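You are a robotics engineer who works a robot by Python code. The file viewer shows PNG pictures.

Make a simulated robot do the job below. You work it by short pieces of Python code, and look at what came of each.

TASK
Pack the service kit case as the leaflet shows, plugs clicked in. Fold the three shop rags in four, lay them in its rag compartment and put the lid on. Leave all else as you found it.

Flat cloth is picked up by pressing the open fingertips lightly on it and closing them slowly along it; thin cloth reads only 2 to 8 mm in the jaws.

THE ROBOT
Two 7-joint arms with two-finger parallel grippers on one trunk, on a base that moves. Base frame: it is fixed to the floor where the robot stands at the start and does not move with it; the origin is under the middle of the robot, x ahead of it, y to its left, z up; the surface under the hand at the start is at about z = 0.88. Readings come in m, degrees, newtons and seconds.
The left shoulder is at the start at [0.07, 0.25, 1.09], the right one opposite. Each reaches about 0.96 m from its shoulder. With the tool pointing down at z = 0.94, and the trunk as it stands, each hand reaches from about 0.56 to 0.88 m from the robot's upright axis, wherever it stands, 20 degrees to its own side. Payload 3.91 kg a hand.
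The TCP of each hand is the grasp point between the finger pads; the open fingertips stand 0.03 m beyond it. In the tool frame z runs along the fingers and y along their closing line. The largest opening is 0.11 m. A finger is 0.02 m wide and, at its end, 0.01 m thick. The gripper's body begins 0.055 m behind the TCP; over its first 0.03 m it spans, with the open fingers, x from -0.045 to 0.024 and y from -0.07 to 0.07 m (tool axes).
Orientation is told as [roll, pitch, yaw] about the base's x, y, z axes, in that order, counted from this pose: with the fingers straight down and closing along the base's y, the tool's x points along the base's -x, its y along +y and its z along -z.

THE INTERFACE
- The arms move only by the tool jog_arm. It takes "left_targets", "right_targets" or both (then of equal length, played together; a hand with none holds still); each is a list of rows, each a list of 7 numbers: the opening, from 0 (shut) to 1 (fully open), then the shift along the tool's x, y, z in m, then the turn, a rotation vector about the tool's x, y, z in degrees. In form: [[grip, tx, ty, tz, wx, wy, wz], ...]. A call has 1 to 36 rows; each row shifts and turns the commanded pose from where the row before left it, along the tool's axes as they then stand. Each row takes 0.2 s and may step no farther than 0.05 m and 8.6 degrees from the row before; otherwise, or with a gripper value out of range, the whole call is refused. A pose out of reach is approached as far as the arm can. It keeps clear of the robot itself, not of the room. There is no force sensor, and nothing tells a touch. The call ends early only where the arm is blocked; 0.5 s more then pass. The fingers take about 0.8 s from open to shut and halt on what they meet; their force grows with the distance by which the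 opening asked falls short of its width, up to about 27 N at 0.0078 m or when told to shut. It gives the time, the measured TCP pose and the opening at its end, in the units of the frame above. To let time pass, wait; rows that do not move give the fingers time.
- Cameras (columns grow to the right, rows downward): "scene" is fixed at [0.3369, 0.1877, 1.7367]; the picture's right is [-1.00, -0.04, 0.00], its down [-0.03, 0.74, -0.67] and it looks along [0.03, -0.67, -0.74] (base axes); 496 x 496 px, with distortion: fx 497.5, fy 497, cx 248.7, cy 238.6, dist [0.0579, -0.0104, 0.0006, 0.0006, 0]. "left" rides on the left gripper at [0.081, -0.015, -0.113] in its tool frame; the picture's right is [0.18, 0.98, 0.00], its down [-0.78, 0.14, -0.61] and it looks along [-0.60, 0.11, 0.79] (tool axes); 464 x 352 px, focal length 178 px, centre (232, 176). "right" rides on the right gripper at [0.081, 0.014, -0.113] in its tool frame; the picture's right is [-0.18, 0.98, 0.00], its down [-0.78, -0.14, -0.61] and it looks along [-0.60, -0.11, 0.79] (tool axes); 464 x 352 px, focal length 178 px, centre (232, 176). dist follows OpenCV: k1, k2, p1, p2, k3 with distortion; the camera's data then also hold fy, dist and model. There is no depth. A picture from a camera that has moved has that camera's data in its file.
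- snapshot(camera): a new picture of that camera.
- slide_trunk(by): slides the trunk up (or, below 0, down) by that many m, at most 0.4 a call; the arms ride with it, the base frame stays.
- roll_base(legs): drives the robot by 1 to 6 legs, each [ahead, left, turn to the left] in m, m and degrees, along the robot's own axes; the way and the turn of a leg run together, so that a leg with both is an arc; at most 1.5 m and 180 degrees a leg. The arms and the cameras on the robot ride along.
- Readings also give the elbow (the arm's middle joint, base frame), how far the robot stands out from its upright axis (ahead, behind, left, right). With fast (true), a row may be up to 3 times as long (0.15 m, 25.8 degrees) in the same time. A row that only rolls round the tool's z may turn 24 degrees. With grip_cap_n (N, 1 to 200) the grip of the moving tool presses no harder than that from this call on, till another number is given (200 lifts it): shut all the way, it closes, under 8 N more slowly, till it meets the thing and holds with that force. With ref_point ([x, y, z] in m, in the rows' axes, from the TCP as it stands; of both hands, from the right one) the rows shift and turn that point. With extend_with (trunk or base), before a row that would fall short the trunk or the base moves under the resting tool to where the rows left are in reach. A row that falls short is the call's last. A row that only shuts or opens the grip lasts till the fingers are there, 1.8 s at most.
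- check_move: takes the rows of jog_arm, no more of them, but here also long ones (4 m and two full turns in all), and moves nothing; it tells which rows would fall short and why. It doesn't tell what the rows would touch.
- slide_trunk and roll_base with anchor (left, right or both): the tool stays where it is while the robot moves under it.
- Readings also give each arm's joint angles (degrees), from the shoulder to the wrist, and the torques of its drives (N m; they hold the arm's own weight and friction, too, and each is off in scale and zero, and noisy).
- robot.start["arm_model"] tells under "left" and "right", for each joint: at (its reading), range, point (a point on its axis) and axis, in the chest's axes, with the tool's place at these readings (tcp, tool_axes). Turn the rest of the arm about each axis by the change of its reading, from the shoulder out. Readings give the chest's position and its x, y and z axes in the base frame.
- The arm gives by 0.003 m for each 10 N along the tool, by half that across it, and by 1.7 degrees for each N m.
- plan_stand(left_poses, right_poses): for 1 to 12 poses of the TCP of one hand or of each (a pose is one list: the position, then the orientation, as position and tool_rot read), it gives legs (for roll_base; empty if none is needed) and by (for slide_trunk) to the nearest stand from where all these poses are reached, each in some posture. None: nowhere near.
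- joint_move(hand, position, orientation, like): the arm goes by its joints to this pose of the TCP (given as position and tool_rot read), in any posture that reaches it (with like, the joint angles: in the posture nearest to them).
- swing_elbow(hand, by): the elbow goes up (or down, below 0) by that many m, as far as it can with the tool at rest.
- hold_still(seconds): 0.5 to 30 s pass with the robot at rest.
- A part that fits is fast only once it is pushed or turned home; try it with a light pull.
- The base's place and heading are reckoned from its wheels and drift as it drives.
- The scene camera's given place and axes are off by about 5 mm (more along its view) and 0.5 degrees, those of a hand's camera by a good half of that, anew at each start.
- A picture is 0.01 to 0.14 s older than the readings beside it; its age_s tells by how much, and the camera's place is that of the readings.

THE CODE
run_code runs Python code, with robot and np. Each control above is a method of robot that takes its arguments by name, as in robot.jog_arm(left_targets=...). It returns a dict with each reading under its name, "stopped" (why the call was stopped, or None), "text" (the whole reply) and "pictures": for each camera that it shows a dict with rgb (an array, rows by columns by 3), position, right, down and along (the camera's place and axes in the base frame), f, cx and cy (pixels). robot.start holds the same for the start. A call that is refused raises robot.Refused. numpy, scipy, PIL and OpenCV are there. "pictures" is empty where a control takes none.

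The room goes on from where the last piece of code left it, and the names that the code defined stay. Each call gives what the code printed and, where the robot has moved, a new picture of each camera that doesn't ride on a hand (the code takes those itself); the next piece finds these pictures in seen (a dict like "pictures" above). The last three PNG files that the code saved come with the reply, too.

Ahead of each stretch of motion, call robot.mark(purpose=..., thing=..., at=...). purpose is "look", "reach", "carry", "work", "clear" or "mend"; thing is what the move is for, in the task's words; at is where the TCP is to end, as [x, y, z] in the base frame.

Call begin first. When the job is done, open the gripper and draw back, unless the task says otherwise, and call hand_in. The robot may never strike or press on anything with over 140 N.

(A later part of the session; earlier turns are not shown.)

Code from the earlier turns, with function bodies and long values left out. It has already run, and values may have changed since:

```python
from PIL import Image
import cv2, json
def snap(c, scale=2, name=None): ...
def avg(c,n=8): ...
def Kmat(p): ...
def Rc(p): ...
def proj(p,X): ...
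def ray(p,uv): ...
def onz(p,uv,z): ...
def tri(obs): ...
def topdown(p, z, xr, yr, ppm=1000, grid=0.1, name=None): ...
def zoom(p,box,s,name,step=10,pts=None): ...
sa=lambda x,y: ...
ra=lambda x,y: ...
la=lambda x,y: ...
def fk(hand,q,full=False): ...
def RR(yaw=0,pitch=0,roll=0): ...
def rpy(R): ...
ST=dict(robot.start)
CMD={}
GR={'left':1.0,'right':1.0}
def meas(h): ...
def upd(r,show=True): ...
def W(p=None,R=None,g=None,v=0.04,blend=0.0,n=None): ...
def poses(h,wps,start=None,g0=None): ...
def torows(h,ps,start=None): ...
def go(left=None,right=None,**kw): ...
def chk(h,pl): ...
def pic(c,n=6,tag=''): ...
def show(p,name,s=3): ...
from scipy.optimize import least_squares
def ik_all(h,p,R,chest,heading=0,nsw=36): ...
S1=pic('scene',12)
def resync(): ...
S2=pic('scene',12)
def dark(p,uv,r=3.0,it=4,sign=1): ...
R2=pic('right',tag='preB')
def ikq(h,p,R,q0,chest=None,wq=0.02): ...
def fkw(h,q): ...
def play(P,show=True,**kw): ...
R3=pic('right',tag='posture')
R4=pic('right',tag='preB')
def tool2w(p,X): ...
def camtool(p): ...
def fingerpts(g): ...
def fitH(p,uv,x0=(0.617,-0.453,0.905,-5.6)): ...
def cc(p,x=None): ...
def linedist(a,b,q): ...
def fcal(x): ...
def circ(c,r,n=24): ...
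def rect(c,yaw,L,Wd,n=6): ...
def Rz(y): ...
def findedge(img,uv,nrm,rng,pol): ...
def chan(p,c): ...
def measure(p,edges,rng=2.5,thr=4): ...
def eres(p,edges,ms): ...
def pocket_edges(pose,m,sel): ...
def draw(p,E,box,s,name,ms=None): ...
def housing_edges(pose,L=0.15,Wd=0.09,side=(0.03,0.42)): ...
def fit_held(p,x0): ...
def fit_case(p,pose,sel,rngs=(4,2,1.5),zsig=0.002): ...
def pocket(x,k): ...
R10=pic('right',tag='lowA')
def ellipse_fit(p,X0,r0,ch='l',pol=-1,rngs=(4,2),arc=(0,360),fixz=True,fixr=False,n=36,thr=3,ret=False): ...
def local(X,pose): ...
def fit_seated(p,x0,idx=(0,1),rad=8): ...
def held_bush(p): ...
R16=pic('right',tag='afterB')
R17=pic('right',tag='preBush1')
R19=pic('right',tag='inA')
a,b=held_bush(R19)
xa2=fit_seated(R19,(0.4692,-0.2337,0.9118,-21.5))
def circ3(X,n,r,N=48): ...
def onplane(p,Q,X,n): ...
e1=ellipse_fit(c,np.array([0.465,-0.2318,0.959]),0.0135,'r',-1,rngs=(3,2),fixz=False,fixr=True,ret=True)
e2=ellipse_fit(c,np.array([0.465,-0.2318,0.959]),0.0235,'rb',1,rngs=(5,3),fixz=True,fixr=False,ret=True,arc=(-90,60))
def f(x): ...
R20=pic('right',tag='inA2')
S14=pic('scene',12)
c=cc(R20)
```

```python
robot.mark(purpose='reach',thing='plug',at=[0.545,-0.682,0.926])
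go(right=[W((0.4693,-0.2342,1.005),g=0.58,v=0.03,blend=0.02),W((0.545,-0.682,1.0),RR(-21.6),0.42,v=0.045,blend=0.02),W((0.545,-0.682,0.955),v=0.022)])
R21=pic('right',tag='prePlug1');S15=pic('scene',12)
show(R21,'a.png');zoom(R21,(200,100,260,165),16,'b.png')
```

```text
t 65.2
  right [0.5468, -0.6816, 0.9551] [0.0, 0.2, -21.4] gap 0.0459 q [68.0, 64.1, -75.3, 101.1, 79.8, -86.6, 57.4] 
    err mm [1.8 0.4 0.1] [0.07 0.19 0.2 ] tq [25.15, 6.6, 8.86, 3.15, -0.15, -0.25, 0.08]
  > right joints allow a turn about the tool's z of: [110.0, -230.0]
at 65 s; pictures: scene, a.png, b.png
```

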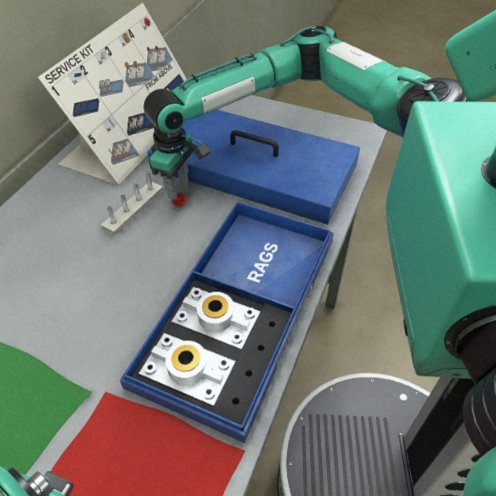

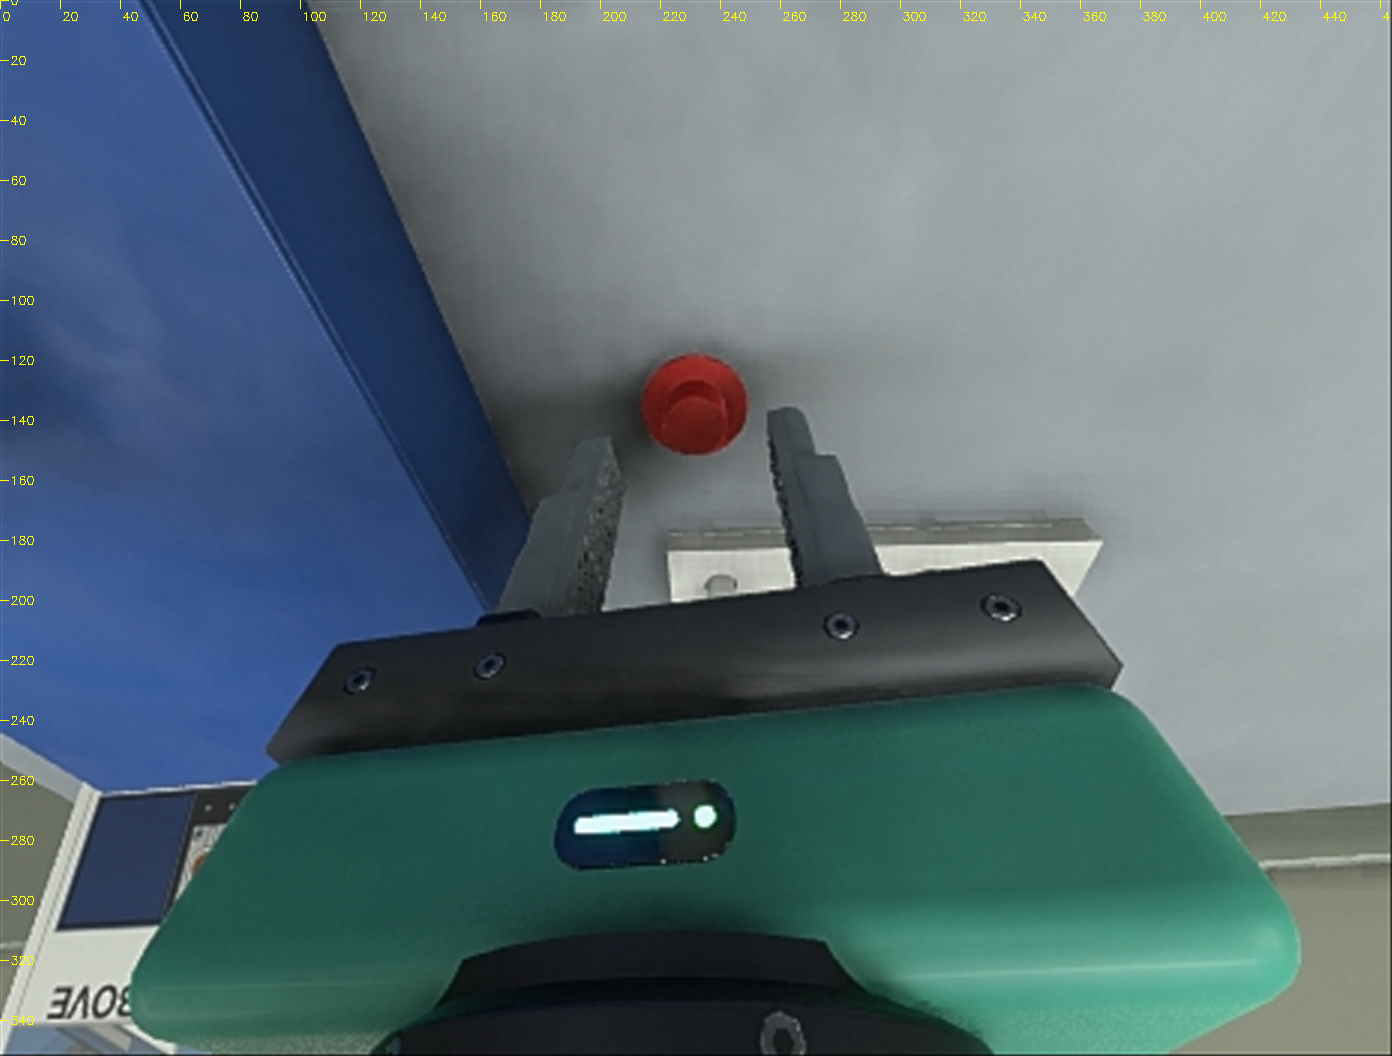

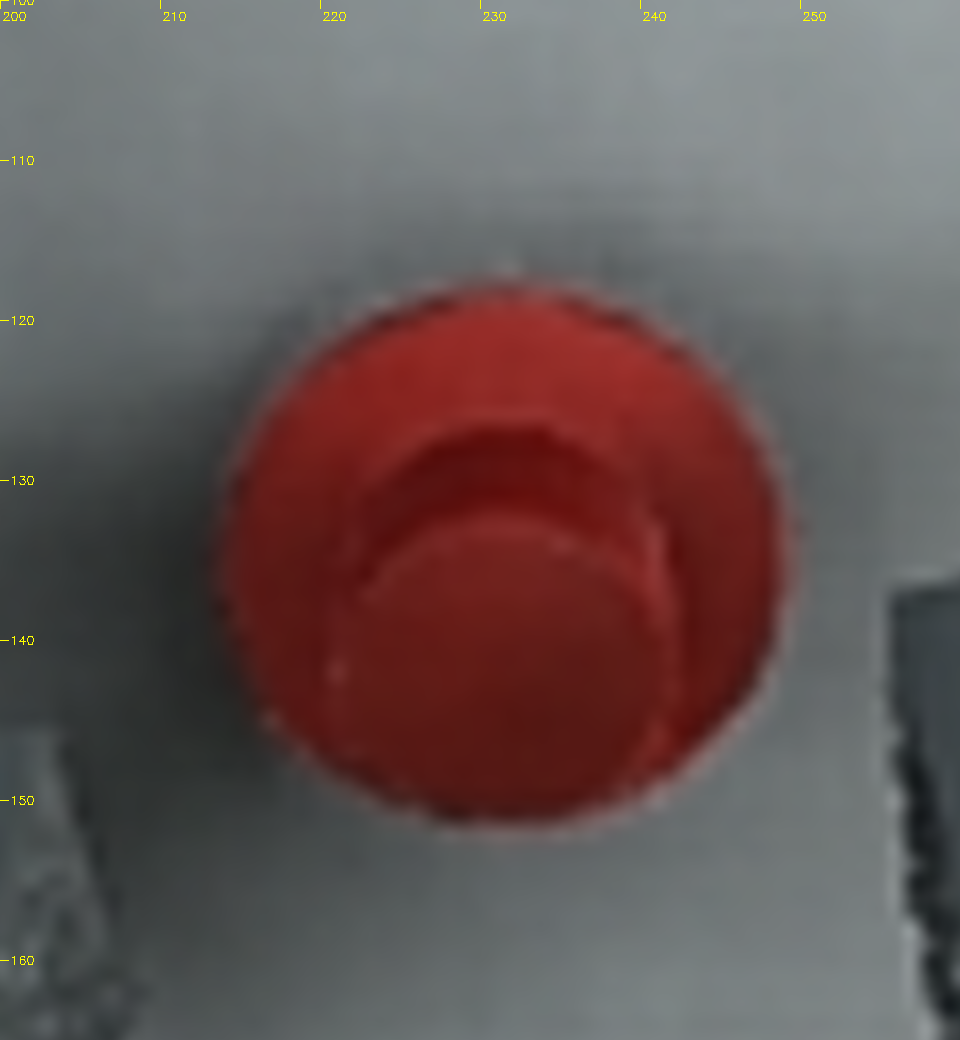

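```python
def sil(p,cyls,box,ss=8):
    x0,y0,x1,y1=box;im=np.zeros(((y1-y0)*ss,(x1-x0)*ss),np.uint8)
    for X,r,z0,z1 in cyls:
        P=proj(p,np.r_[circ((X[0],X[1],z0),r,48),circ((X[0],X[1],z1),r,48)])
        P=((P-[x0,y0]+0.5)*ss-0.5)*16
        cv2.fillConvexPoly(im,cv2.convexHull(P.astype(np.int32)),255,cv2.LINE_AA,4)
    return cv2.GaussianBlur(cv2.resize(im.astype(np.float32)/255,(x1-x0,y1-y0),interpolation=cv2.INTER_AREA),(0,0),0.6)
def redmask(p,box):
    im=p['rgb'][box[1]:box[3],box[0]:box[2]].astype(float);r=im[...,0]-im[...,1]
    inside=r>0.4*np.percentile(r,90);ref=cv2.GaussianBlur(r*(cv2.erode(inside.astype(np.uint8),np.ones((3,3)))),(0,0),1.5)/np.maximum(cv2.GaussianBlur(cv2.erode(inside.astype(np.uint8),np.ones((3,3))).astype(float),(0,0),1.5),1e-3)
    return np.clip((r+4)/(np.maximum(ref,25)+4),0,1)
def plugc(X,m): return [(X,m[0],X[2],X[2]+m[1]),(X,m[2],X[2]+m[1],X[2]+m[1]+m[3]),(X,m[4],X[2]+m[1]+m[3],X[2]+m[1]+m[3]+m[5])]
pv=[(cc(R4),(8,93,60,136),(0.5467,-0.678,0.8825)),(cc(R10),(58,248,87,274),(0.544,-0.678,0.881)),(cc(R17),(358,146,404,183),(0.917,-0.318,0.8845)),(cc(R21),(208,112,255,158),(0.547,-0.681,0.881)),(S2,(166,187,192,212),(0.545,-0.688,0.881))]
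pm=np.array([0.0125,0.008,0.018,0.002,0.010,0.014]);X0=[]
for p,b,X in pv:
    M=redmask(p,b);yy,xx=np.mgrid[b[1]:b[3],b[0]:b[2]];q=onz(p,((M*xx).sum()/M.sum(),(M*yy).sum()/M.sum()),X[2]+0.013);X0.append([q[0],q[1],X[2]])
X0=np.array(X0);Ms=[redmask(p,b) for p,b,X in pv]
def f(x):
    x=x/1000-1
    return np.concatenate([(sil(p,plugc(x[6+3*i:9+3*i],x[:6]),b)-Ms[i]).ravel() for i,(p,b,X) in enumerate(pv)]+[(x[8::3]-X0[:,2])/0.001])
s=least_squares(f,(np.r_[pm,X0.ravel()]+1)*1000,diff_step=1.5e-4,max_nfev=25,loss='soft_l1',f_scale=0.3)
x=s.x/1000-1;PM=x[:6];print(PM,x[6:].reshape(-1,3))
ims=[]
for i,(p,b,X) in enumerate(pv):
    pts=np.concatenate([proj(p,circ((c_[0][0],c_[0][1],z),c_[1],20)) for c_ in plugc(x[6+3*i:9+3*i],PM) for z in c_[2:]])
    ims.append(cv2.resize(zoom(p,b,12,None,0,pts),(480,440)))
Image.fromarray(np.vstack([np.hstack(ims[:3]),np.hstack(ims[3:]+[ims[0]*0])])).save('a.png');PL=x[6:].reshape(-1,3)
```

```text
[0.013  0.0076 0.019  0.0007 0.0107 0.014 ] [[ 0.5473 -0.6778  0.8852]
 [ 0.5423 -0.6788  0.883 ]
 [ 0.9188 -0.3096  0.8848]
 [ 0.5489 -0.6819  0.8813]
 [ 0.548  -0.6915  0.8811]]
at 65 s; pictures: a.png
```

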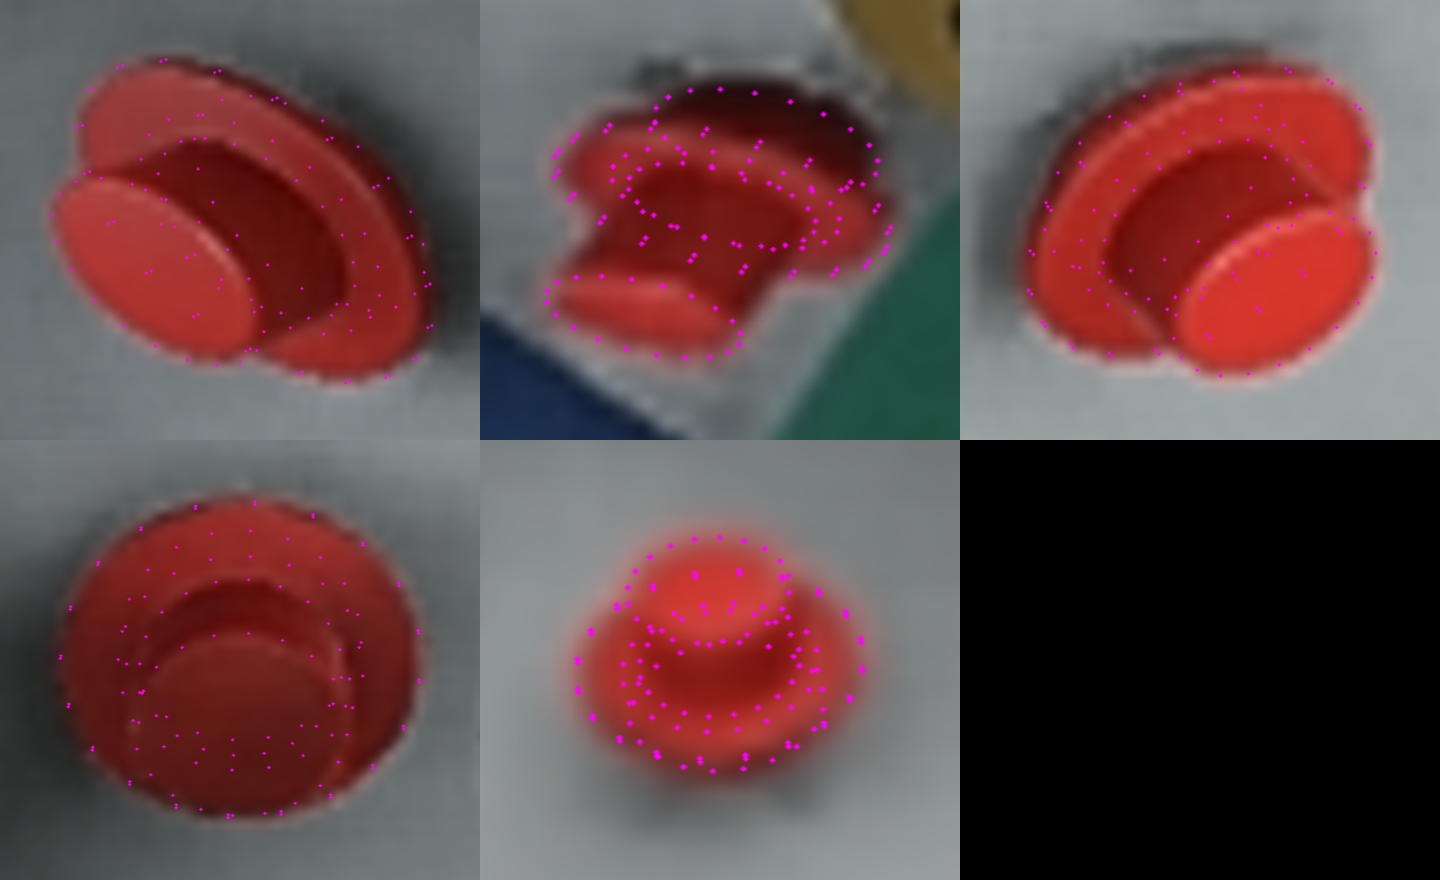

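```python
go(right=[W((0.5474,-0.6821,0.9242),v=0.012),W(g=0.05,n=1)])
R22=pic('right',tag='graspPlug1')
assert 0.016<ST['right_finger_gap']<0.024
robot.mark(purpose='carry',thing='plug',at=[0.4256,-0.3448,0.974])
go(right=[W((0.5474,-0.6821,1.005),v=0.03,blend=0.03),W((0.4258,-0.3452,1.005),RR(-21.8),v=0.04,blend=0.012),W((0.4258,-0.3452,0.989),v=0.01)])
R23=pic('right',tag='plugOverB');S16=pic('scene',12)
a=zoom(R22,(190,100,270,185),8,None);b=zoom(R23,(190,100,270,185),8,None);Image.fromarray(np.hstack([a,b])).save('a.png')
zoom(S16,(170,260,270,350),10,'c.png')
```

```text
t 66.5
  right [0.5492, -0.6823, 0.924] [0.3, -0.1, -21.4] gap 0.0205 q [65.2, 63.3, -76.0, 99.6, 77.8, -83.2, 56.9] 
    err mm [ 1.8 -0.2 -0.2] [ 0.24 -0.2   0.2 ] tq [26.25, 6.89, 8.9, 2.65, 0.0, -0.13, -0.06]
  > right joints allow a turn about the tool's z of: [110.0, -230.0]
t 70.5
  right [0.4265, -0.3462, 0.9891] [0.2, 0.1, -21.5] gap 0.0205 q [72.1, 30.0, -80.4, 120.9, 76.7, -97.8, 110.1] 
    err mm [ 0.7 -1.   0.1] [0.22 0.02 0.3 ] tq [29.61, 0.67, 8.31, 2.34, 0.07, 0.0, 0.01]
  > right joints allow a turn about the tool's z of: [60.0, -280.0]
at 71 s; pictures: scene, a.png, c.png
```

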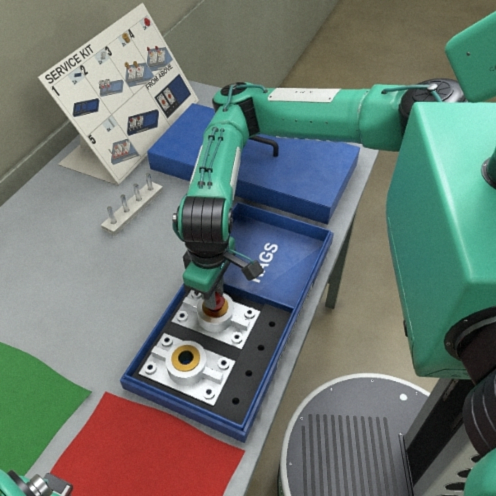

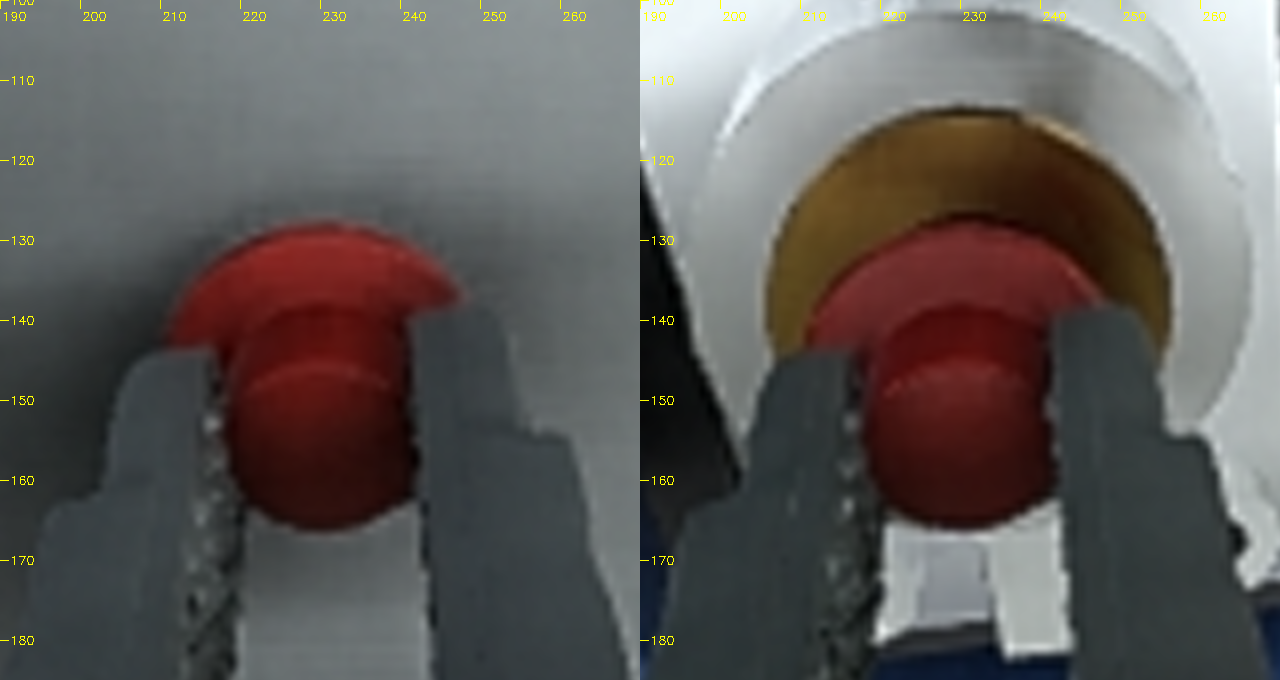

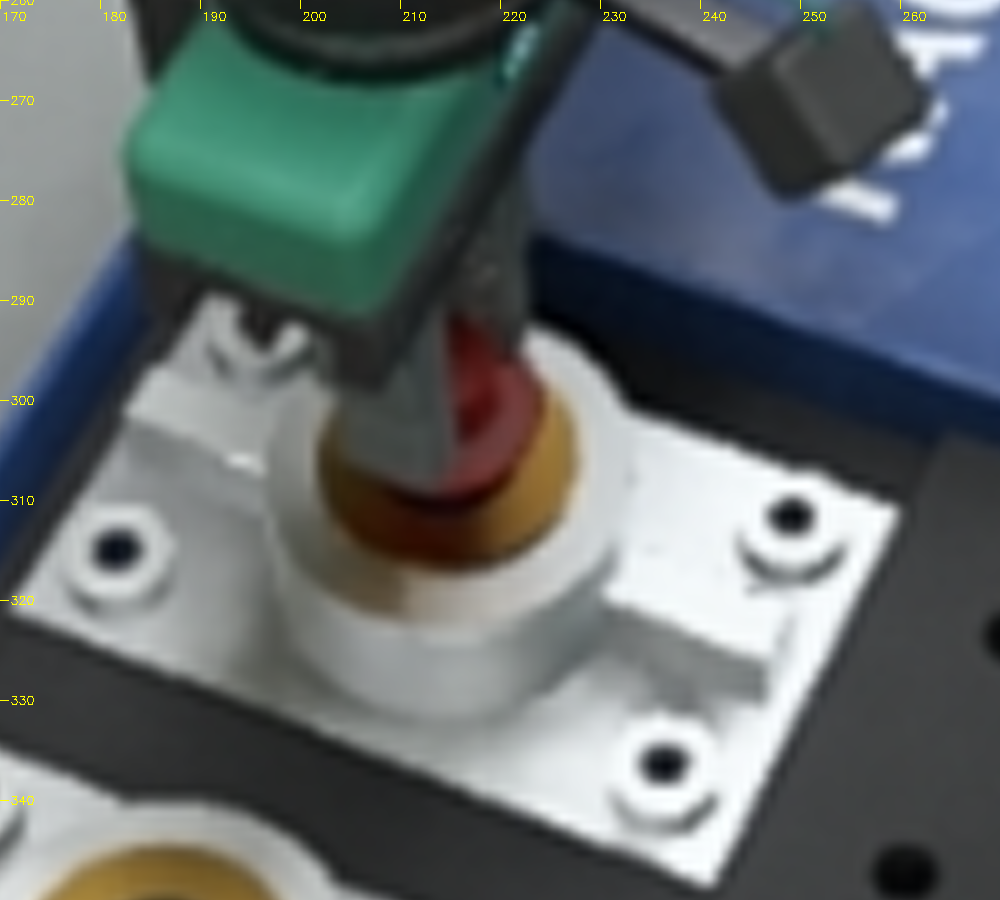

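```python
def plug_in(p,zf):
    c=cc(p);t=p['tool'][0]
    fl=ellipse_fit(c,np.array([t[0],t[1],zf]),0.0187,'rg',1,rngs=(2.5,1.5),arc=(105,210),fixr=True,n=20)
    kn=ellipse_fit(c,np.array([t[0],t[1],zf+0.0135]),0.0105,'rg',1,rngs=(2.5,1.5),arc=(-75,35),fixr=True,n=20)
    return fl,kn
c21=cc(R21)
for zf in(0.889,0.891,0.893):
    a=ellipse_fit(c21,np.array([0.5485,-0.6818,zf]),0.0187,'rg',1,rngs=(2.5,1.5),arc=(105,210),fixr=True,n=20);b,k=plug_in(R22,zf)
    print(zf,a[:2],b[:2],k[:2],'along a',((b-a)[:3]@Rz(-21.4))[:2]*1000)
print('knob top',tri([(c21,(231.3,142)),(cc(R22),(230.1,156))]))
t=R23['tool'][0];fl,kn=plug_in(R23,t[2]-0.033);print('held',fl,kn,t)
xb=fit_seated(R23,(0.4259,-0.3445,0.9119,-21.8));print('housing',xb)
print('bush',ellipse_fit(cc(R23),xb[:3]+[0,0,0.0275],0.025,'rb',1,rngs=(2.5,1.5),arc=(70,250),fixr=True))
x16=fit_seated(R16,(0.4259,-0.3445,0.9119,-21.8));c=cc(R16)
print('R16',x16,ellipse_fit(c,x16[:3]+[0,0,0.0275],0.025,'rb',1,rngs=(2.5,1.5),arc=(70,250),fixr=True),ellipse_fit(c,x16[:3]+[0,0,0.0275],0.0135,'r',-1,rngs=(2.5,1.5)))
```

```text
0.889 [ 0.5486 -0.6817] [ 0.5489 -0.6815] [ 0.5501 -0.6825] along a [0.1816 0.2708]
0.891 [ 0.548  -0.6813] [ 0.5482 -0.681 ] [ 0.5489 -0.6817] along a [0.0578 0.305 ]
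0.893 [ 0.5474 -0.6809] [ 0.5475 -0.6806] [ 0.5477 -0.681 ] along a [-0.0669  0.3326]
knob top (array([ 0.5474, -0.6812,  0.9067]), [0.0, 0.0])
held [ 0.4251 -0.3449  0.9561  0.0187] [ 0.4254 -0.3457  0.9696  0.0105] [ 0.4265 -0.3462  0.9891]
housing [  0.4261  -0.3447   0.912  -21.6804]
bush [ 0.4251 -0.3446  0.9395  0.025 ]
R16 [  0.4259  -0.3445   0.9118 -21.7661] [ 0.4248 -0.3441  0.9393  0.025 ] [ 0.4257 -0.3448  0.9393  0.0136]
at 71 s; pictures: none, as the robot has not moved
```

```python
go(right=[W((0.4262,-0.3454,0.984),v=0.005),W((0.4262,-0.3454,0.9745),v=0.004)])
R24=pic('right',tag='plugInB');S17=pic('scene',12)
a=zoom(R24,(190,100,270,185),8,None);b=zoom(S17,(185,280,245,330),13.6,None);Image.fromarray(np.hstack([a,b[:680]])).save('a.png')
```

```text
t 71.8
  right [0.4269, -0.3457, 0.9747] [-0.1, 0.0, -21.5] gap 0.0205 q [71.0, 29.8, -81.6, 120.3, 75.0, -97.2, 109.7] 
    err mm [ 0.7 -0.3  0.2] [-0.09  0.04  0.3 ] tq [29.11, 1.77, 8.49, 3.07, -0.37, -0.47, -0.02]
  > right joints allow a turn about the tool's z of: [70.0, -280.0]
at 72 s; pictures: scene, a.png
```

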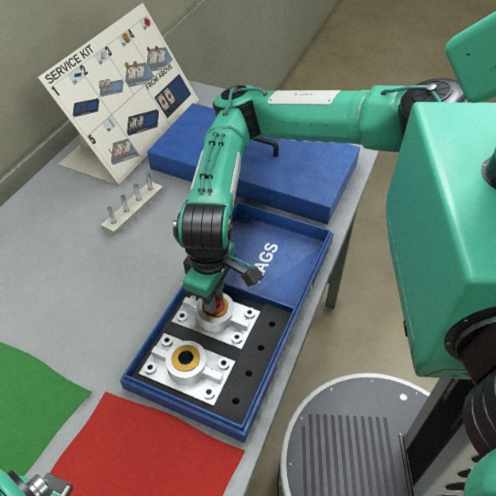

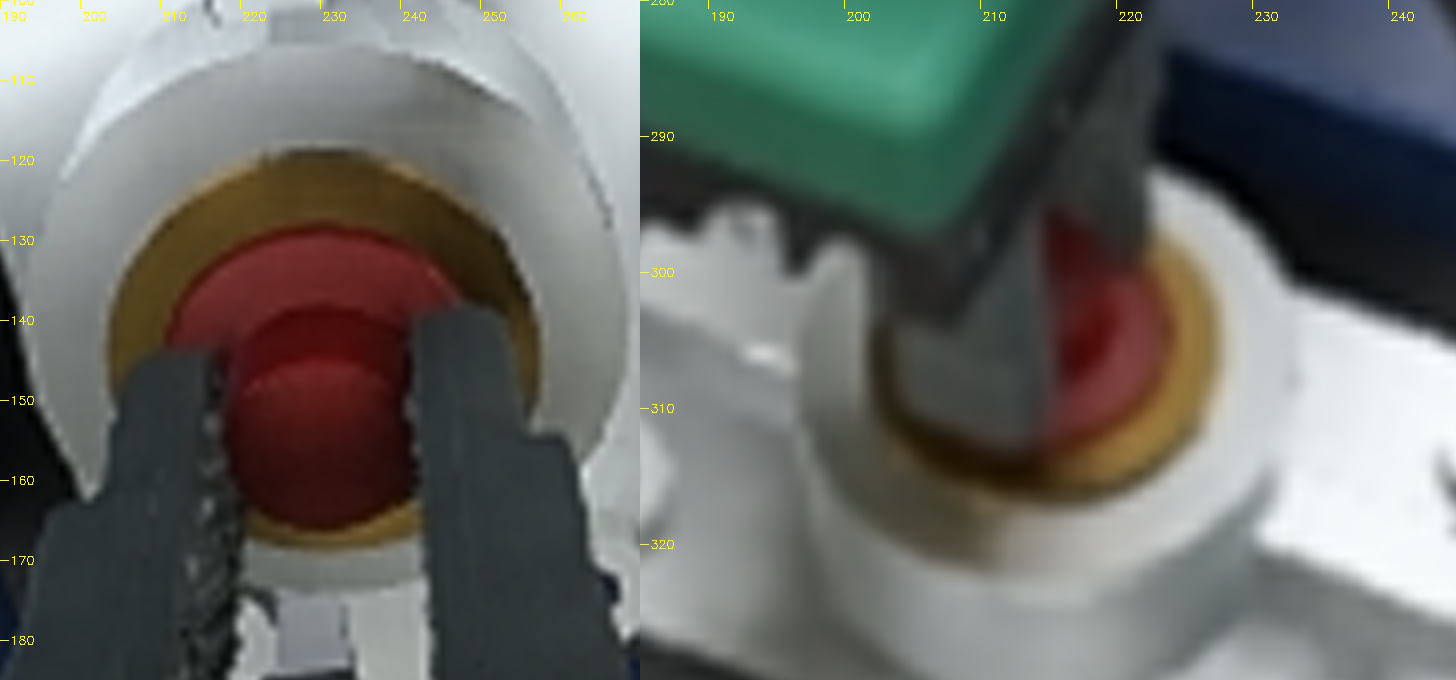

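```python
robot.mark(purpose='work',thing='plug (press until it clicks)',at=[0.4262,-0.3454,0.964])
for z in(0.969,0.963):
    go(right=[W((0.4262,-0.3454,z),v=0.003)])
R25=pic('right',tag='plugPressB')
a=zoom(R24,(190,100,270,185),8,None);b=zoom(R25,(190,100,270,185),8,None);Image.fromarray(np.hstack([a,b])).save('a.png')
```

```text
t 72.4
  right [0.4267, -0.3459, 0.9746] [0.1, -0.1, -21.5] gap 0.0205 q [70.8, 29.9, -81.5, 120.2, 74.7, -97.0, 109.5] 
    err mm [ 0.5 -0.5  5.6] [ 0.06 -0.13  0.3 ] tq [21.31, 0.92, 4.06, 1.48, -0.28, 0.07, 0.07]
  > right joints allow a turn about the tool's z of: [70.0, -280.0]
t 73.0
  right [0.4264, -0.3458, 0.974] [0.0, -0.2, -21.5] gap 0.0205 q [70.7, 29.8, -81.6, 120.1, 74.5, -97.0, 109.4] 
    err mm [ 0.2 -0.4 11. ] [-0.07 -0.19  0.3 ] tq [14.23, 1.72, 0.69, 0.62, -0.54, 0.92, -0.06]
  > right joints allow a turn about the tool's z of: [70.0, -280.0]
at 73 s; pictures: scene, a.png
```

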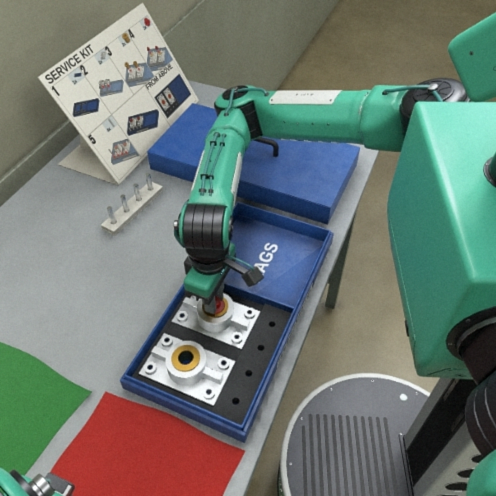

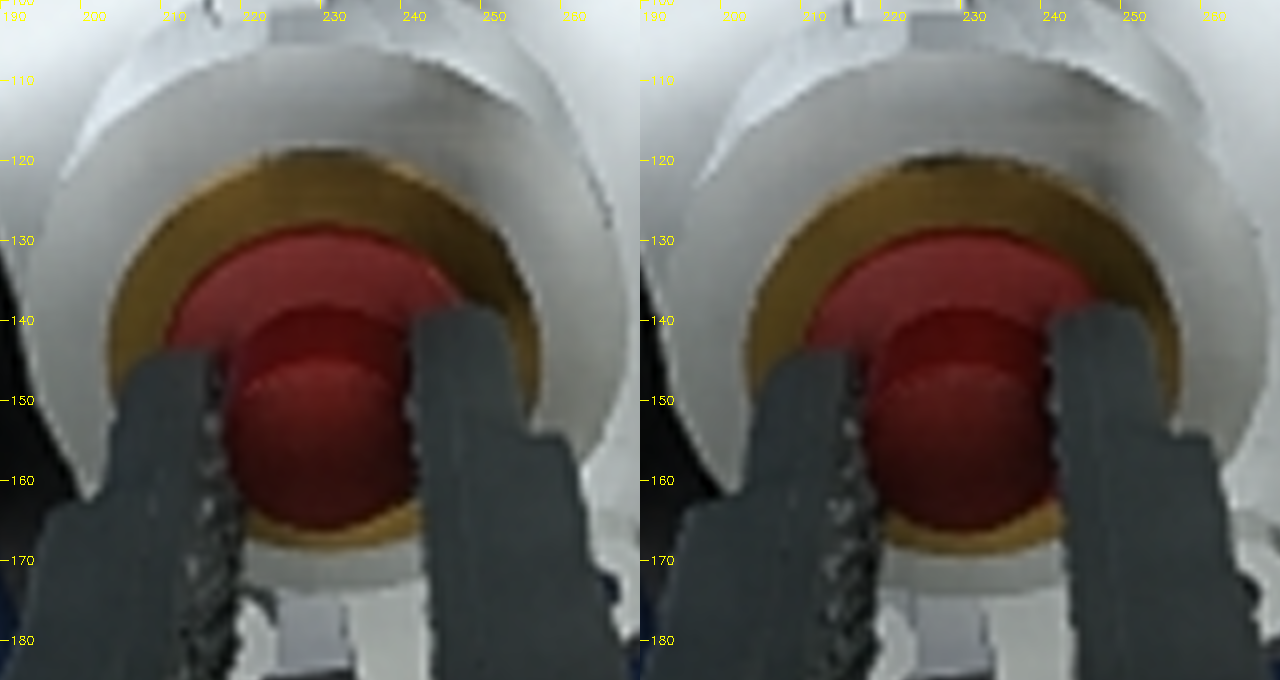

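```python
robot.mark(purpose='work',thing='plug (light pull to check it)',at=[0.4262,-0.3454,0.980])
go(right=[W((0.4262,-0.3454,0.974),v=0.006),W((0.4262,-0.3454,0.980),v=0.003)])
R26=pic('right',tag='plugPullB');S18=pic('scene',12)
a=zoom(R25,(190,100,270,185),8,None);b=zoom(R26,(190,100,270,185),8,None);Image.fromarray(np.hstack([a,b])).save('a.png')
a=zoom(S17,(185,280,245,330),11,None);b=zoom(S18,(185,280,245,330),11,None);Image.fromarray(np.hstack([a,b])).save('b.png')
```

```text
t 74.2
  right [0.4268, -0.3457, 0.9793] [-0.2, 0.0, -21.5] gap 0.0205 q [71.2, 29.8, -81.1, 120.4, 75.4, -97.7, 109.8] 
    err mm [ 0.6 -0.3 -0.7] [-0.19  0.07  0.3 ] tq [30.93, -0.13, 8.16, 2.98, -0.17, -0.46, 0.01]
  > right joints allow a turn about the tool's z of: [70.0, -280.0]
at 74 s; pictures: scene, a.png, b.png
```

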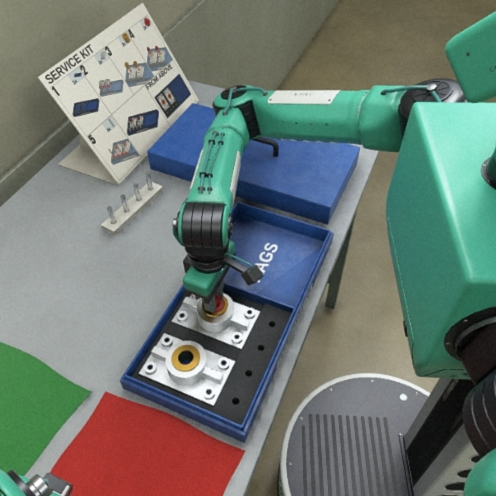

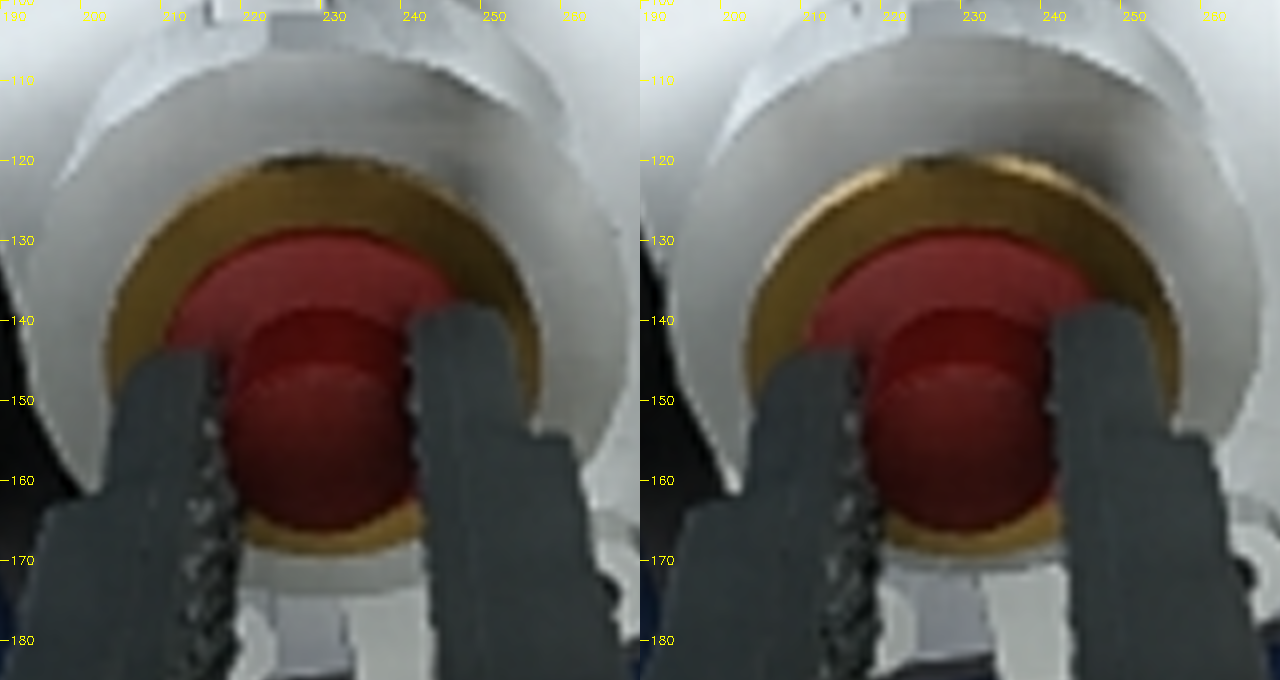

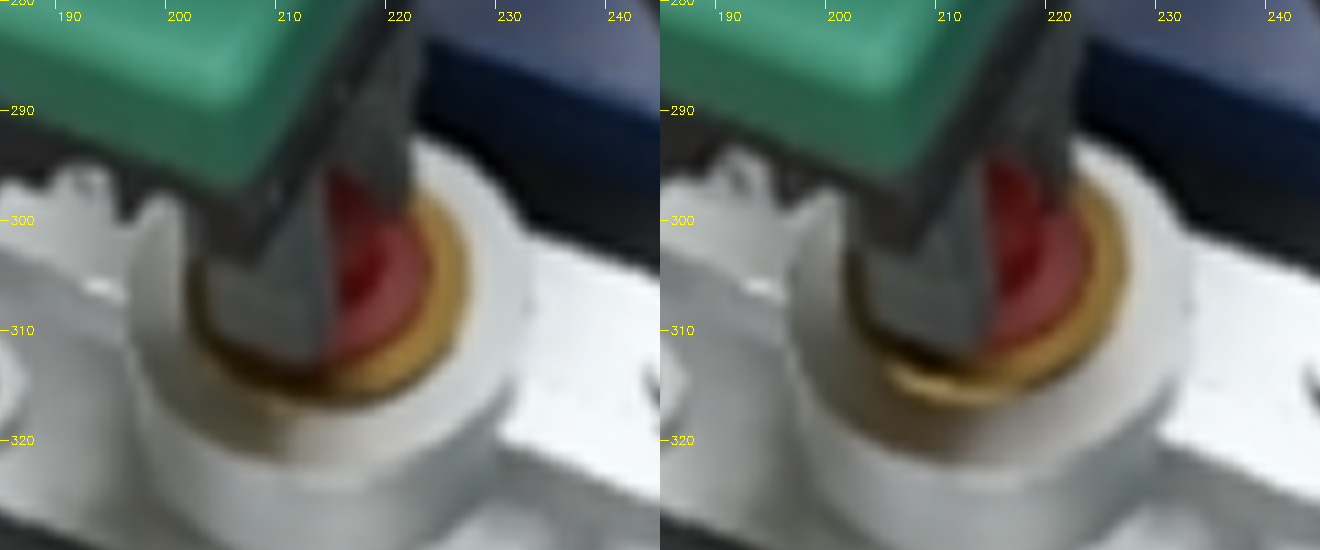

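```python
go(right=[W((0.4262,-0.3454,0.973),v=0.004)])
robot.mark(purpose='clear',thing='plug',at=[0.4262,-0.3454,1.01])
go(right=[W((0.4262,-0.3454,0.976),g=0.32,n=2),W((0.4262,-0.3454,1.0),g=0.4,v=0.02)])
R27=pic('right',tag='afterPlugB');S19=pic('scene',12)
def shifted(p,d): q=dict(p);q['position']=p['position']-np.array(d);return q
A_=shifted(S1,(0.0035,-0.002,1.0897));B_=shifted(S2,(-0.0123,-0.2829,1.2399))
print('chest top corner',tri([(A_,(1237/3,982/3)),(B_,(1243/3,307/3))]))
for uv in((1250/3,1122/3),(1415/3,845/3),(1350/3,1135/3),(1200/3,1300/3)):
    d=ray(B_,uv)[0]
    print(uv,[ (B_['position']+d*(y-B_['position'][1])/d[1]).round(3) for y in(0.17,0.12,0.08)])
print(ST['stands out'])
print(robot.plan_stand(right_poses=[[0.918,-0.31,0.926,0,0,-21],[0.918,-0.31,1.0,0,0,-21],[0.468,-0.234,0.965,0,0,-21]])['text'])
show(S19,'a.png',2.5)
```

```text
t 74.8
  right [0.4268, -0.3458, 0.9739] [-0.2, 0.0, -21.5] gap 0.0205 q [70.7, 29.8, -81.4, 120.2, 74.7, -97.4, 109.6] 
    err mm [ 0.6 -0.4  0.9] [-0.19  0.07  0.3 ] tq [26.8, 1.74, 6.98, 2.9, -0.44, 0.15, -0.06]
  > right joints allow a turn about the tool's z of: [70.0, -280.0]
t 76.0
  right [0.4266, -0.3462, 0.9999] [-0.3, 0.0, -21.5] gap 0.0437 q [72.7, 29.6, -79.3, 121.0, 77.8, -99.4, 110.4] 
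    err mm [ 0.4 -0.8 -0.1] [-0.28  0.11  0.3 ] tq [29.62, 1.18, 8.03, 2.31, 0.06, -0.16, 0.11]
  > right joints allow a turn about the tool's z of: [60.0, -280.0]
chest top corner (array([ 0.1402, -0.1637,  0.0922]), [0.0007, 0.0007])
(416.6666666666667, 374.0) [array([ 0.154,  0.17 , -0.081]), array([ 0.122,  0.12 , -0.177]), array([ 0.096,  0.08 , -0.254])]
(471.6666666666667, 281.6666666666667) [array([0.149, 0.17 , 0.11 ]), array([0.116, 0.12 , 0.045]), array([ 0.089,  0.08 , -0.006])]
(450.0, 378.3333333333333) [array([ 0.112,  0.17 , -0.088]), array([ 0.072,  0.12 , -0.185]), array([ 0.041,  0.08 , -0.262])]
(400.0, 433.3333333333333) [array([ 0.133,  0.17 , -0.271]), array([ 0.097,  0.12 , -0.398]), array([ 0.068,  0.08 , -0.5  ])]
[0.6, 0.29, 0.7, 0.5]
legs: [[0.225, 0.0, 0.0], [0.0, 0.0, 15.0]]
by: 0.0
at 76 s; pictures: scene, a.png
```

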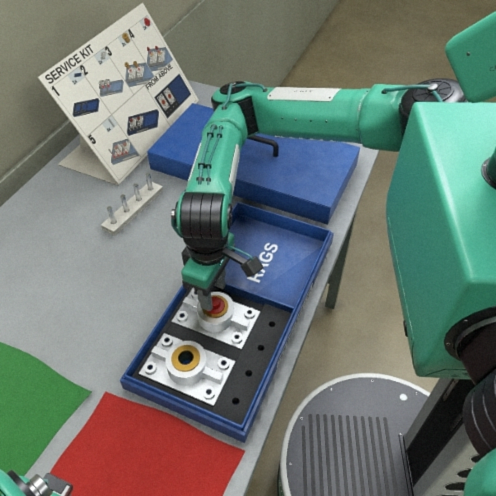

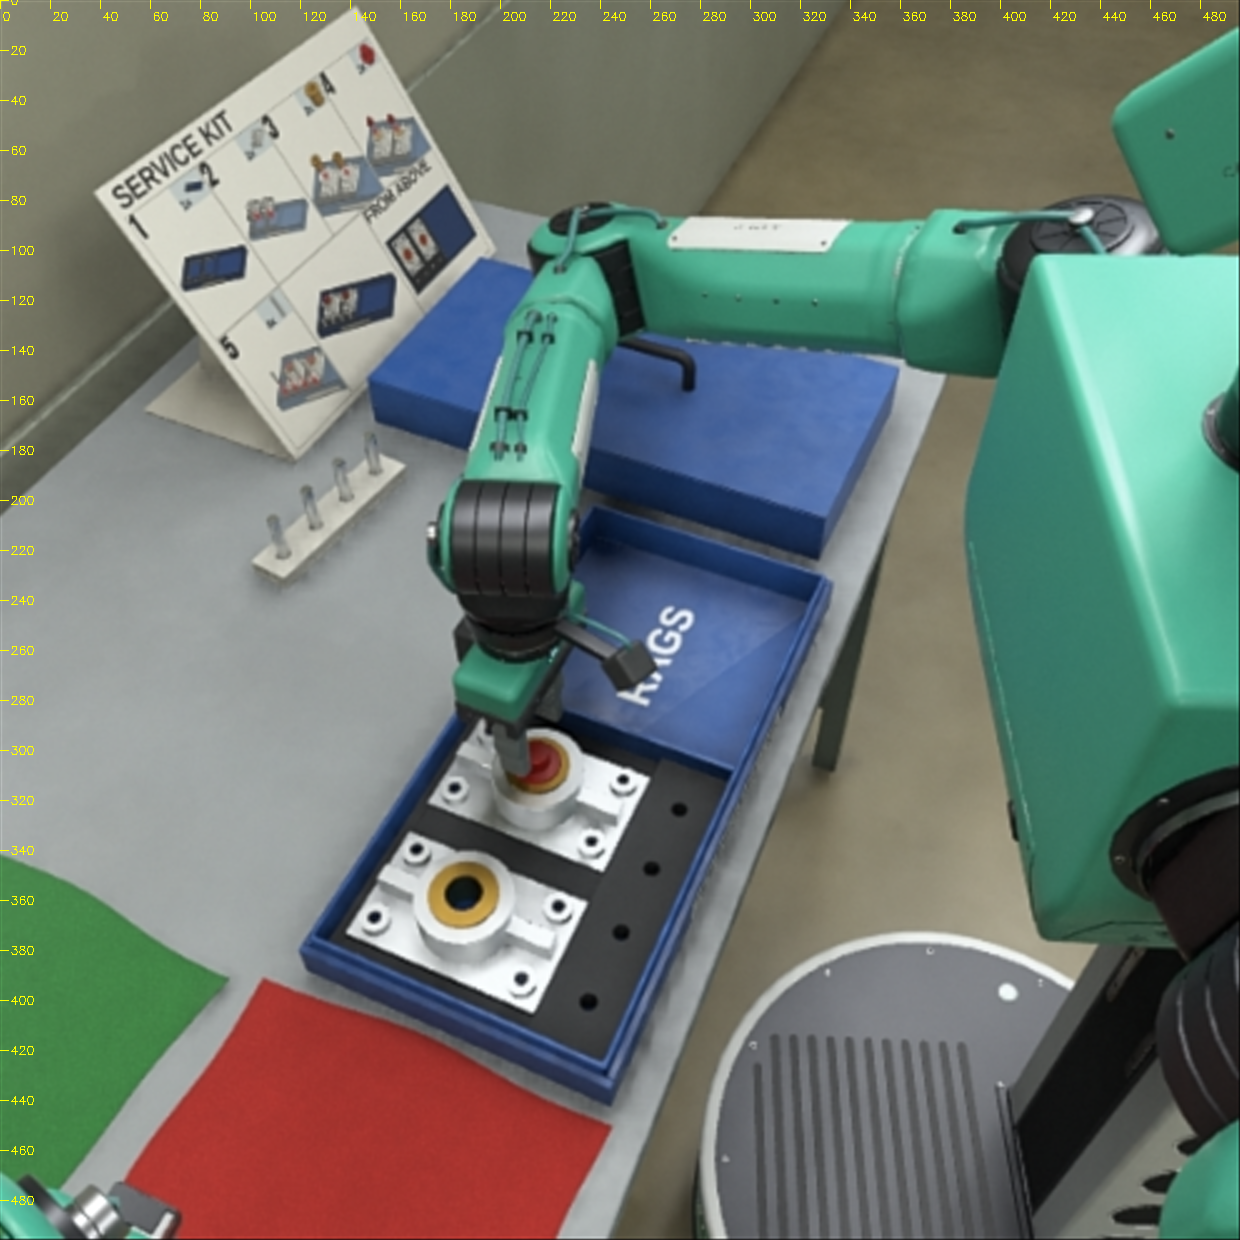

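```python
robot.mark(purpose='reach',thing='second plug',at=[0.918,-0.311,0.928])
r=upd(robot.roll_base(legs=[[0.19,0.0,0]]));resync();print(ST['robot x, y, heading'],r['stopped'])
chk('right',[((0.916,-0.311,0.99),RR(-21.5)),((0.918,-0.311,0.925),RR(-21.5))])
```

```text
t 77.8 stopped None
  left [0.7293, 0.1221, 1.2322] [0.0, -15.4, -19.8] gap 0.11 q [99.9, 69.0, -74.8, 105.2, -84.7, 97.8, -162.5]
  right [0.6135, -0.3462, 1.001] [-0.2, -0.2, -21.4] gap 0.0437 q [72.7, 29.6, -79.3, 121.2, 77.8, -99.5, 110.6]
[0.1742, -0.2789, 0.2] None
every row is in reach
at 78 s; pictures: scene
```

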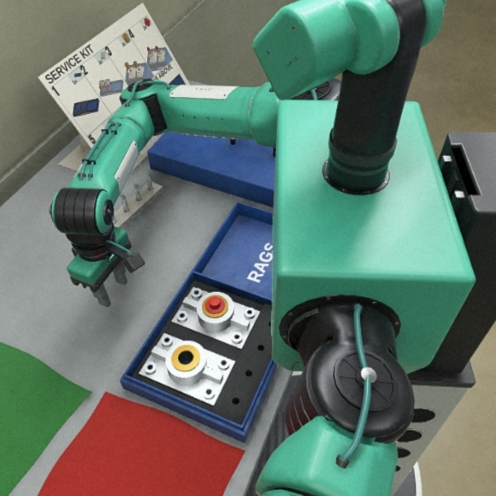

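```python
GR['right']=0.4
go(right=[W((0.905,-0.312,0.985),RR(-21.6),0.42,v=0.045,blend=0.02),W((0.917,-0.311,0.957),v=0.02)])
R28=pic('right',tag='prePlug2');c=cc(R28)
show(R28,'a.png')
def find_plug(p,zf):
    c=cc(p);im=p['rgb'].astype(float);M=((im[...,0]-im[...,1])>40)&(im[...,0]>1.8*im[...,1]);M[:, :170]=0;M[:,300:]=0;M[:70]=0
    yy,xx=np.nonzero(M);X=onz(c,(xx.mean(),yy.mean()),zf);return ellipse_fit(c,X,0.019,'rg',1,rngs=(3,1.5),fixr=True,fixz=False),ellipse_fit(c,X,0.019,'rg',1,rngs=(3,1.5),fixr=False,fixz=True)
print(find_plug(R28,0.894),find_plug(R21,0.892))
```

```text
t 80.4
  right [0.9198, -0.3107, 0.9548] [0.1, 0.2, -21.4] gap 0.0456 q [77.9, 6.3, -79.9, 51.2, 75.3, -88.9, 65.5] 
    err mm [ 2.8  0.3 -2.2] [0.17 0.15 0.2 ] tq [41.09, -0.57, 6.8, 3.21, 0.01, -0.18, -0.11]
  > right joints allow a turn about the tool's z of: [110.0, -230.0]
(array([ 0.9171, -0.3082,  0.891 ,  0.019 ]), array([ 0.916 , -0.3075,  0.894 ,  0.0187])) (array([ 0.5485, -0.6817,  0.8904,  0.019 ]), array([ 0.5479, -0.6813,  0.892 ,  0.0188]))
at 80 s; pictures: scene, a.png
```

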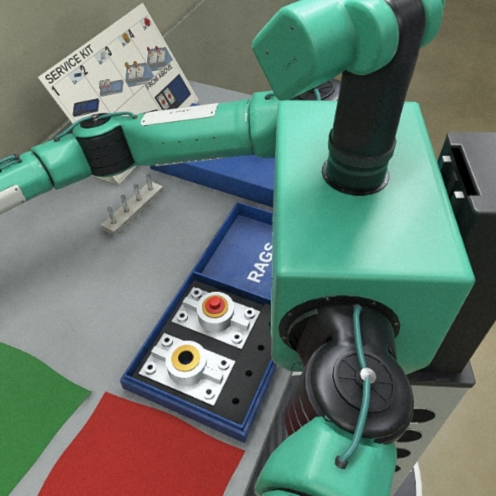

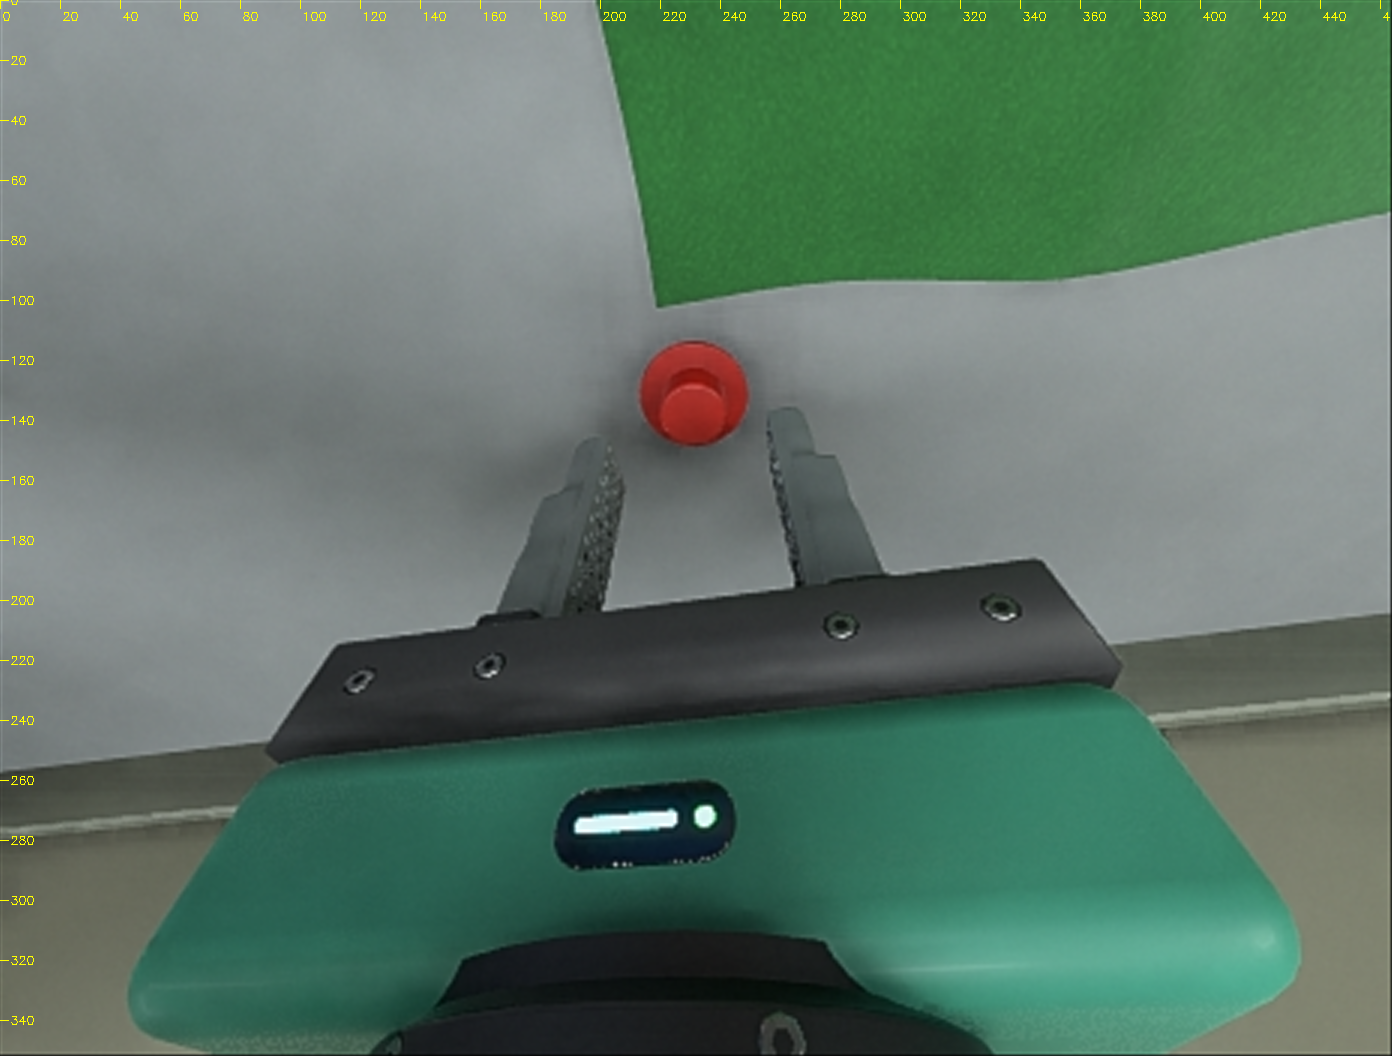

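```python
def aim(h,p): return np.array(p,float)+CMD[h][0]-meas(h)[0]
pg=aim('right',(0.9167,-0.3082,0.925))
go(right=[W(pg+[0,0,0.014],v=0.014,blend=0.004),W(pg,v=0.012),W(g=0.05,n=1)])
R29=pic('right',tag='graspPlug2')
assert 0.016<ST['right_finger_gap']<0.024
robot.mark(purpose='carry',thing='second plug',at=[0.468,-0.234,0.974])
go(right=[W(pg+[0,0,0.06],v=0.03,blend=0.03),W((0.78,-0.27,1.01),v=0.04)])
r=upd(robot.roll_base(legs=[[-0.19,0.0,0]]));resync();print(ST['robot x, y, heading'],r['stopped'])
R30=pic('right',tag='back');S20=pic('scene',12)
a=zoom(R22,(190,100,270,185),8,None);b=zoom(R30,(190,100,270,185),8,None);Image.fromarray(np.hstack([a,b])).save('a.png')
```

```text
t 82.1
  right [0.9158, -0.3073, 0.9256] [0.0, 0.3, -21.4] gap 0.0205 q [75.6, 5.7, -80.3, 50.3, 73.9, -87.0, 65.2] 
    err mm [ 1.9  1.2 -1.6] [0.11 0.28 0.2 ] tq [40.98, -0.61, 6.76, 3.44, -0.1, -0.16, -0.02]
  > right joints allow a turn about the tool's z of: [110.0, -230.0]
t 84.0
  right [0.7822, -0.2688, 1.0088] [-0.3, 0.2, -21.5] gap 0.0205 q [77.7, 13.6, -78.5, 84.8, 77.2, -97.4, 90.7] 
    err mm [ 2.2  1.2 -1.2] [-0.21  0.3   0.1 ] tq [37.87, -0.33, 8.33, 3.65, -0.12, -0.26, -0.04]
  > right joints allow a turn about the tool's z of: [90.0, -260.0]
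t 86.1 stopped None
  left [0.5455, 0.1209, 1.2304] [-0.1, -15.2, -19.9] gap 0.11 q [99.9, 68.9, -74.8, 105.1, -84.7, 97.9, -162.5]
  right [0.5946, -0.2706, 1.0084] [-0.3, 0.2, -21.6] gap 0.0205 q [77.7, 13.6, -78.5, 84.7, 77.2, -97.4, 90.6]
[-0.0164, -0.2844, 0.2] None
at 86 s; pictures: scene, a.png
```

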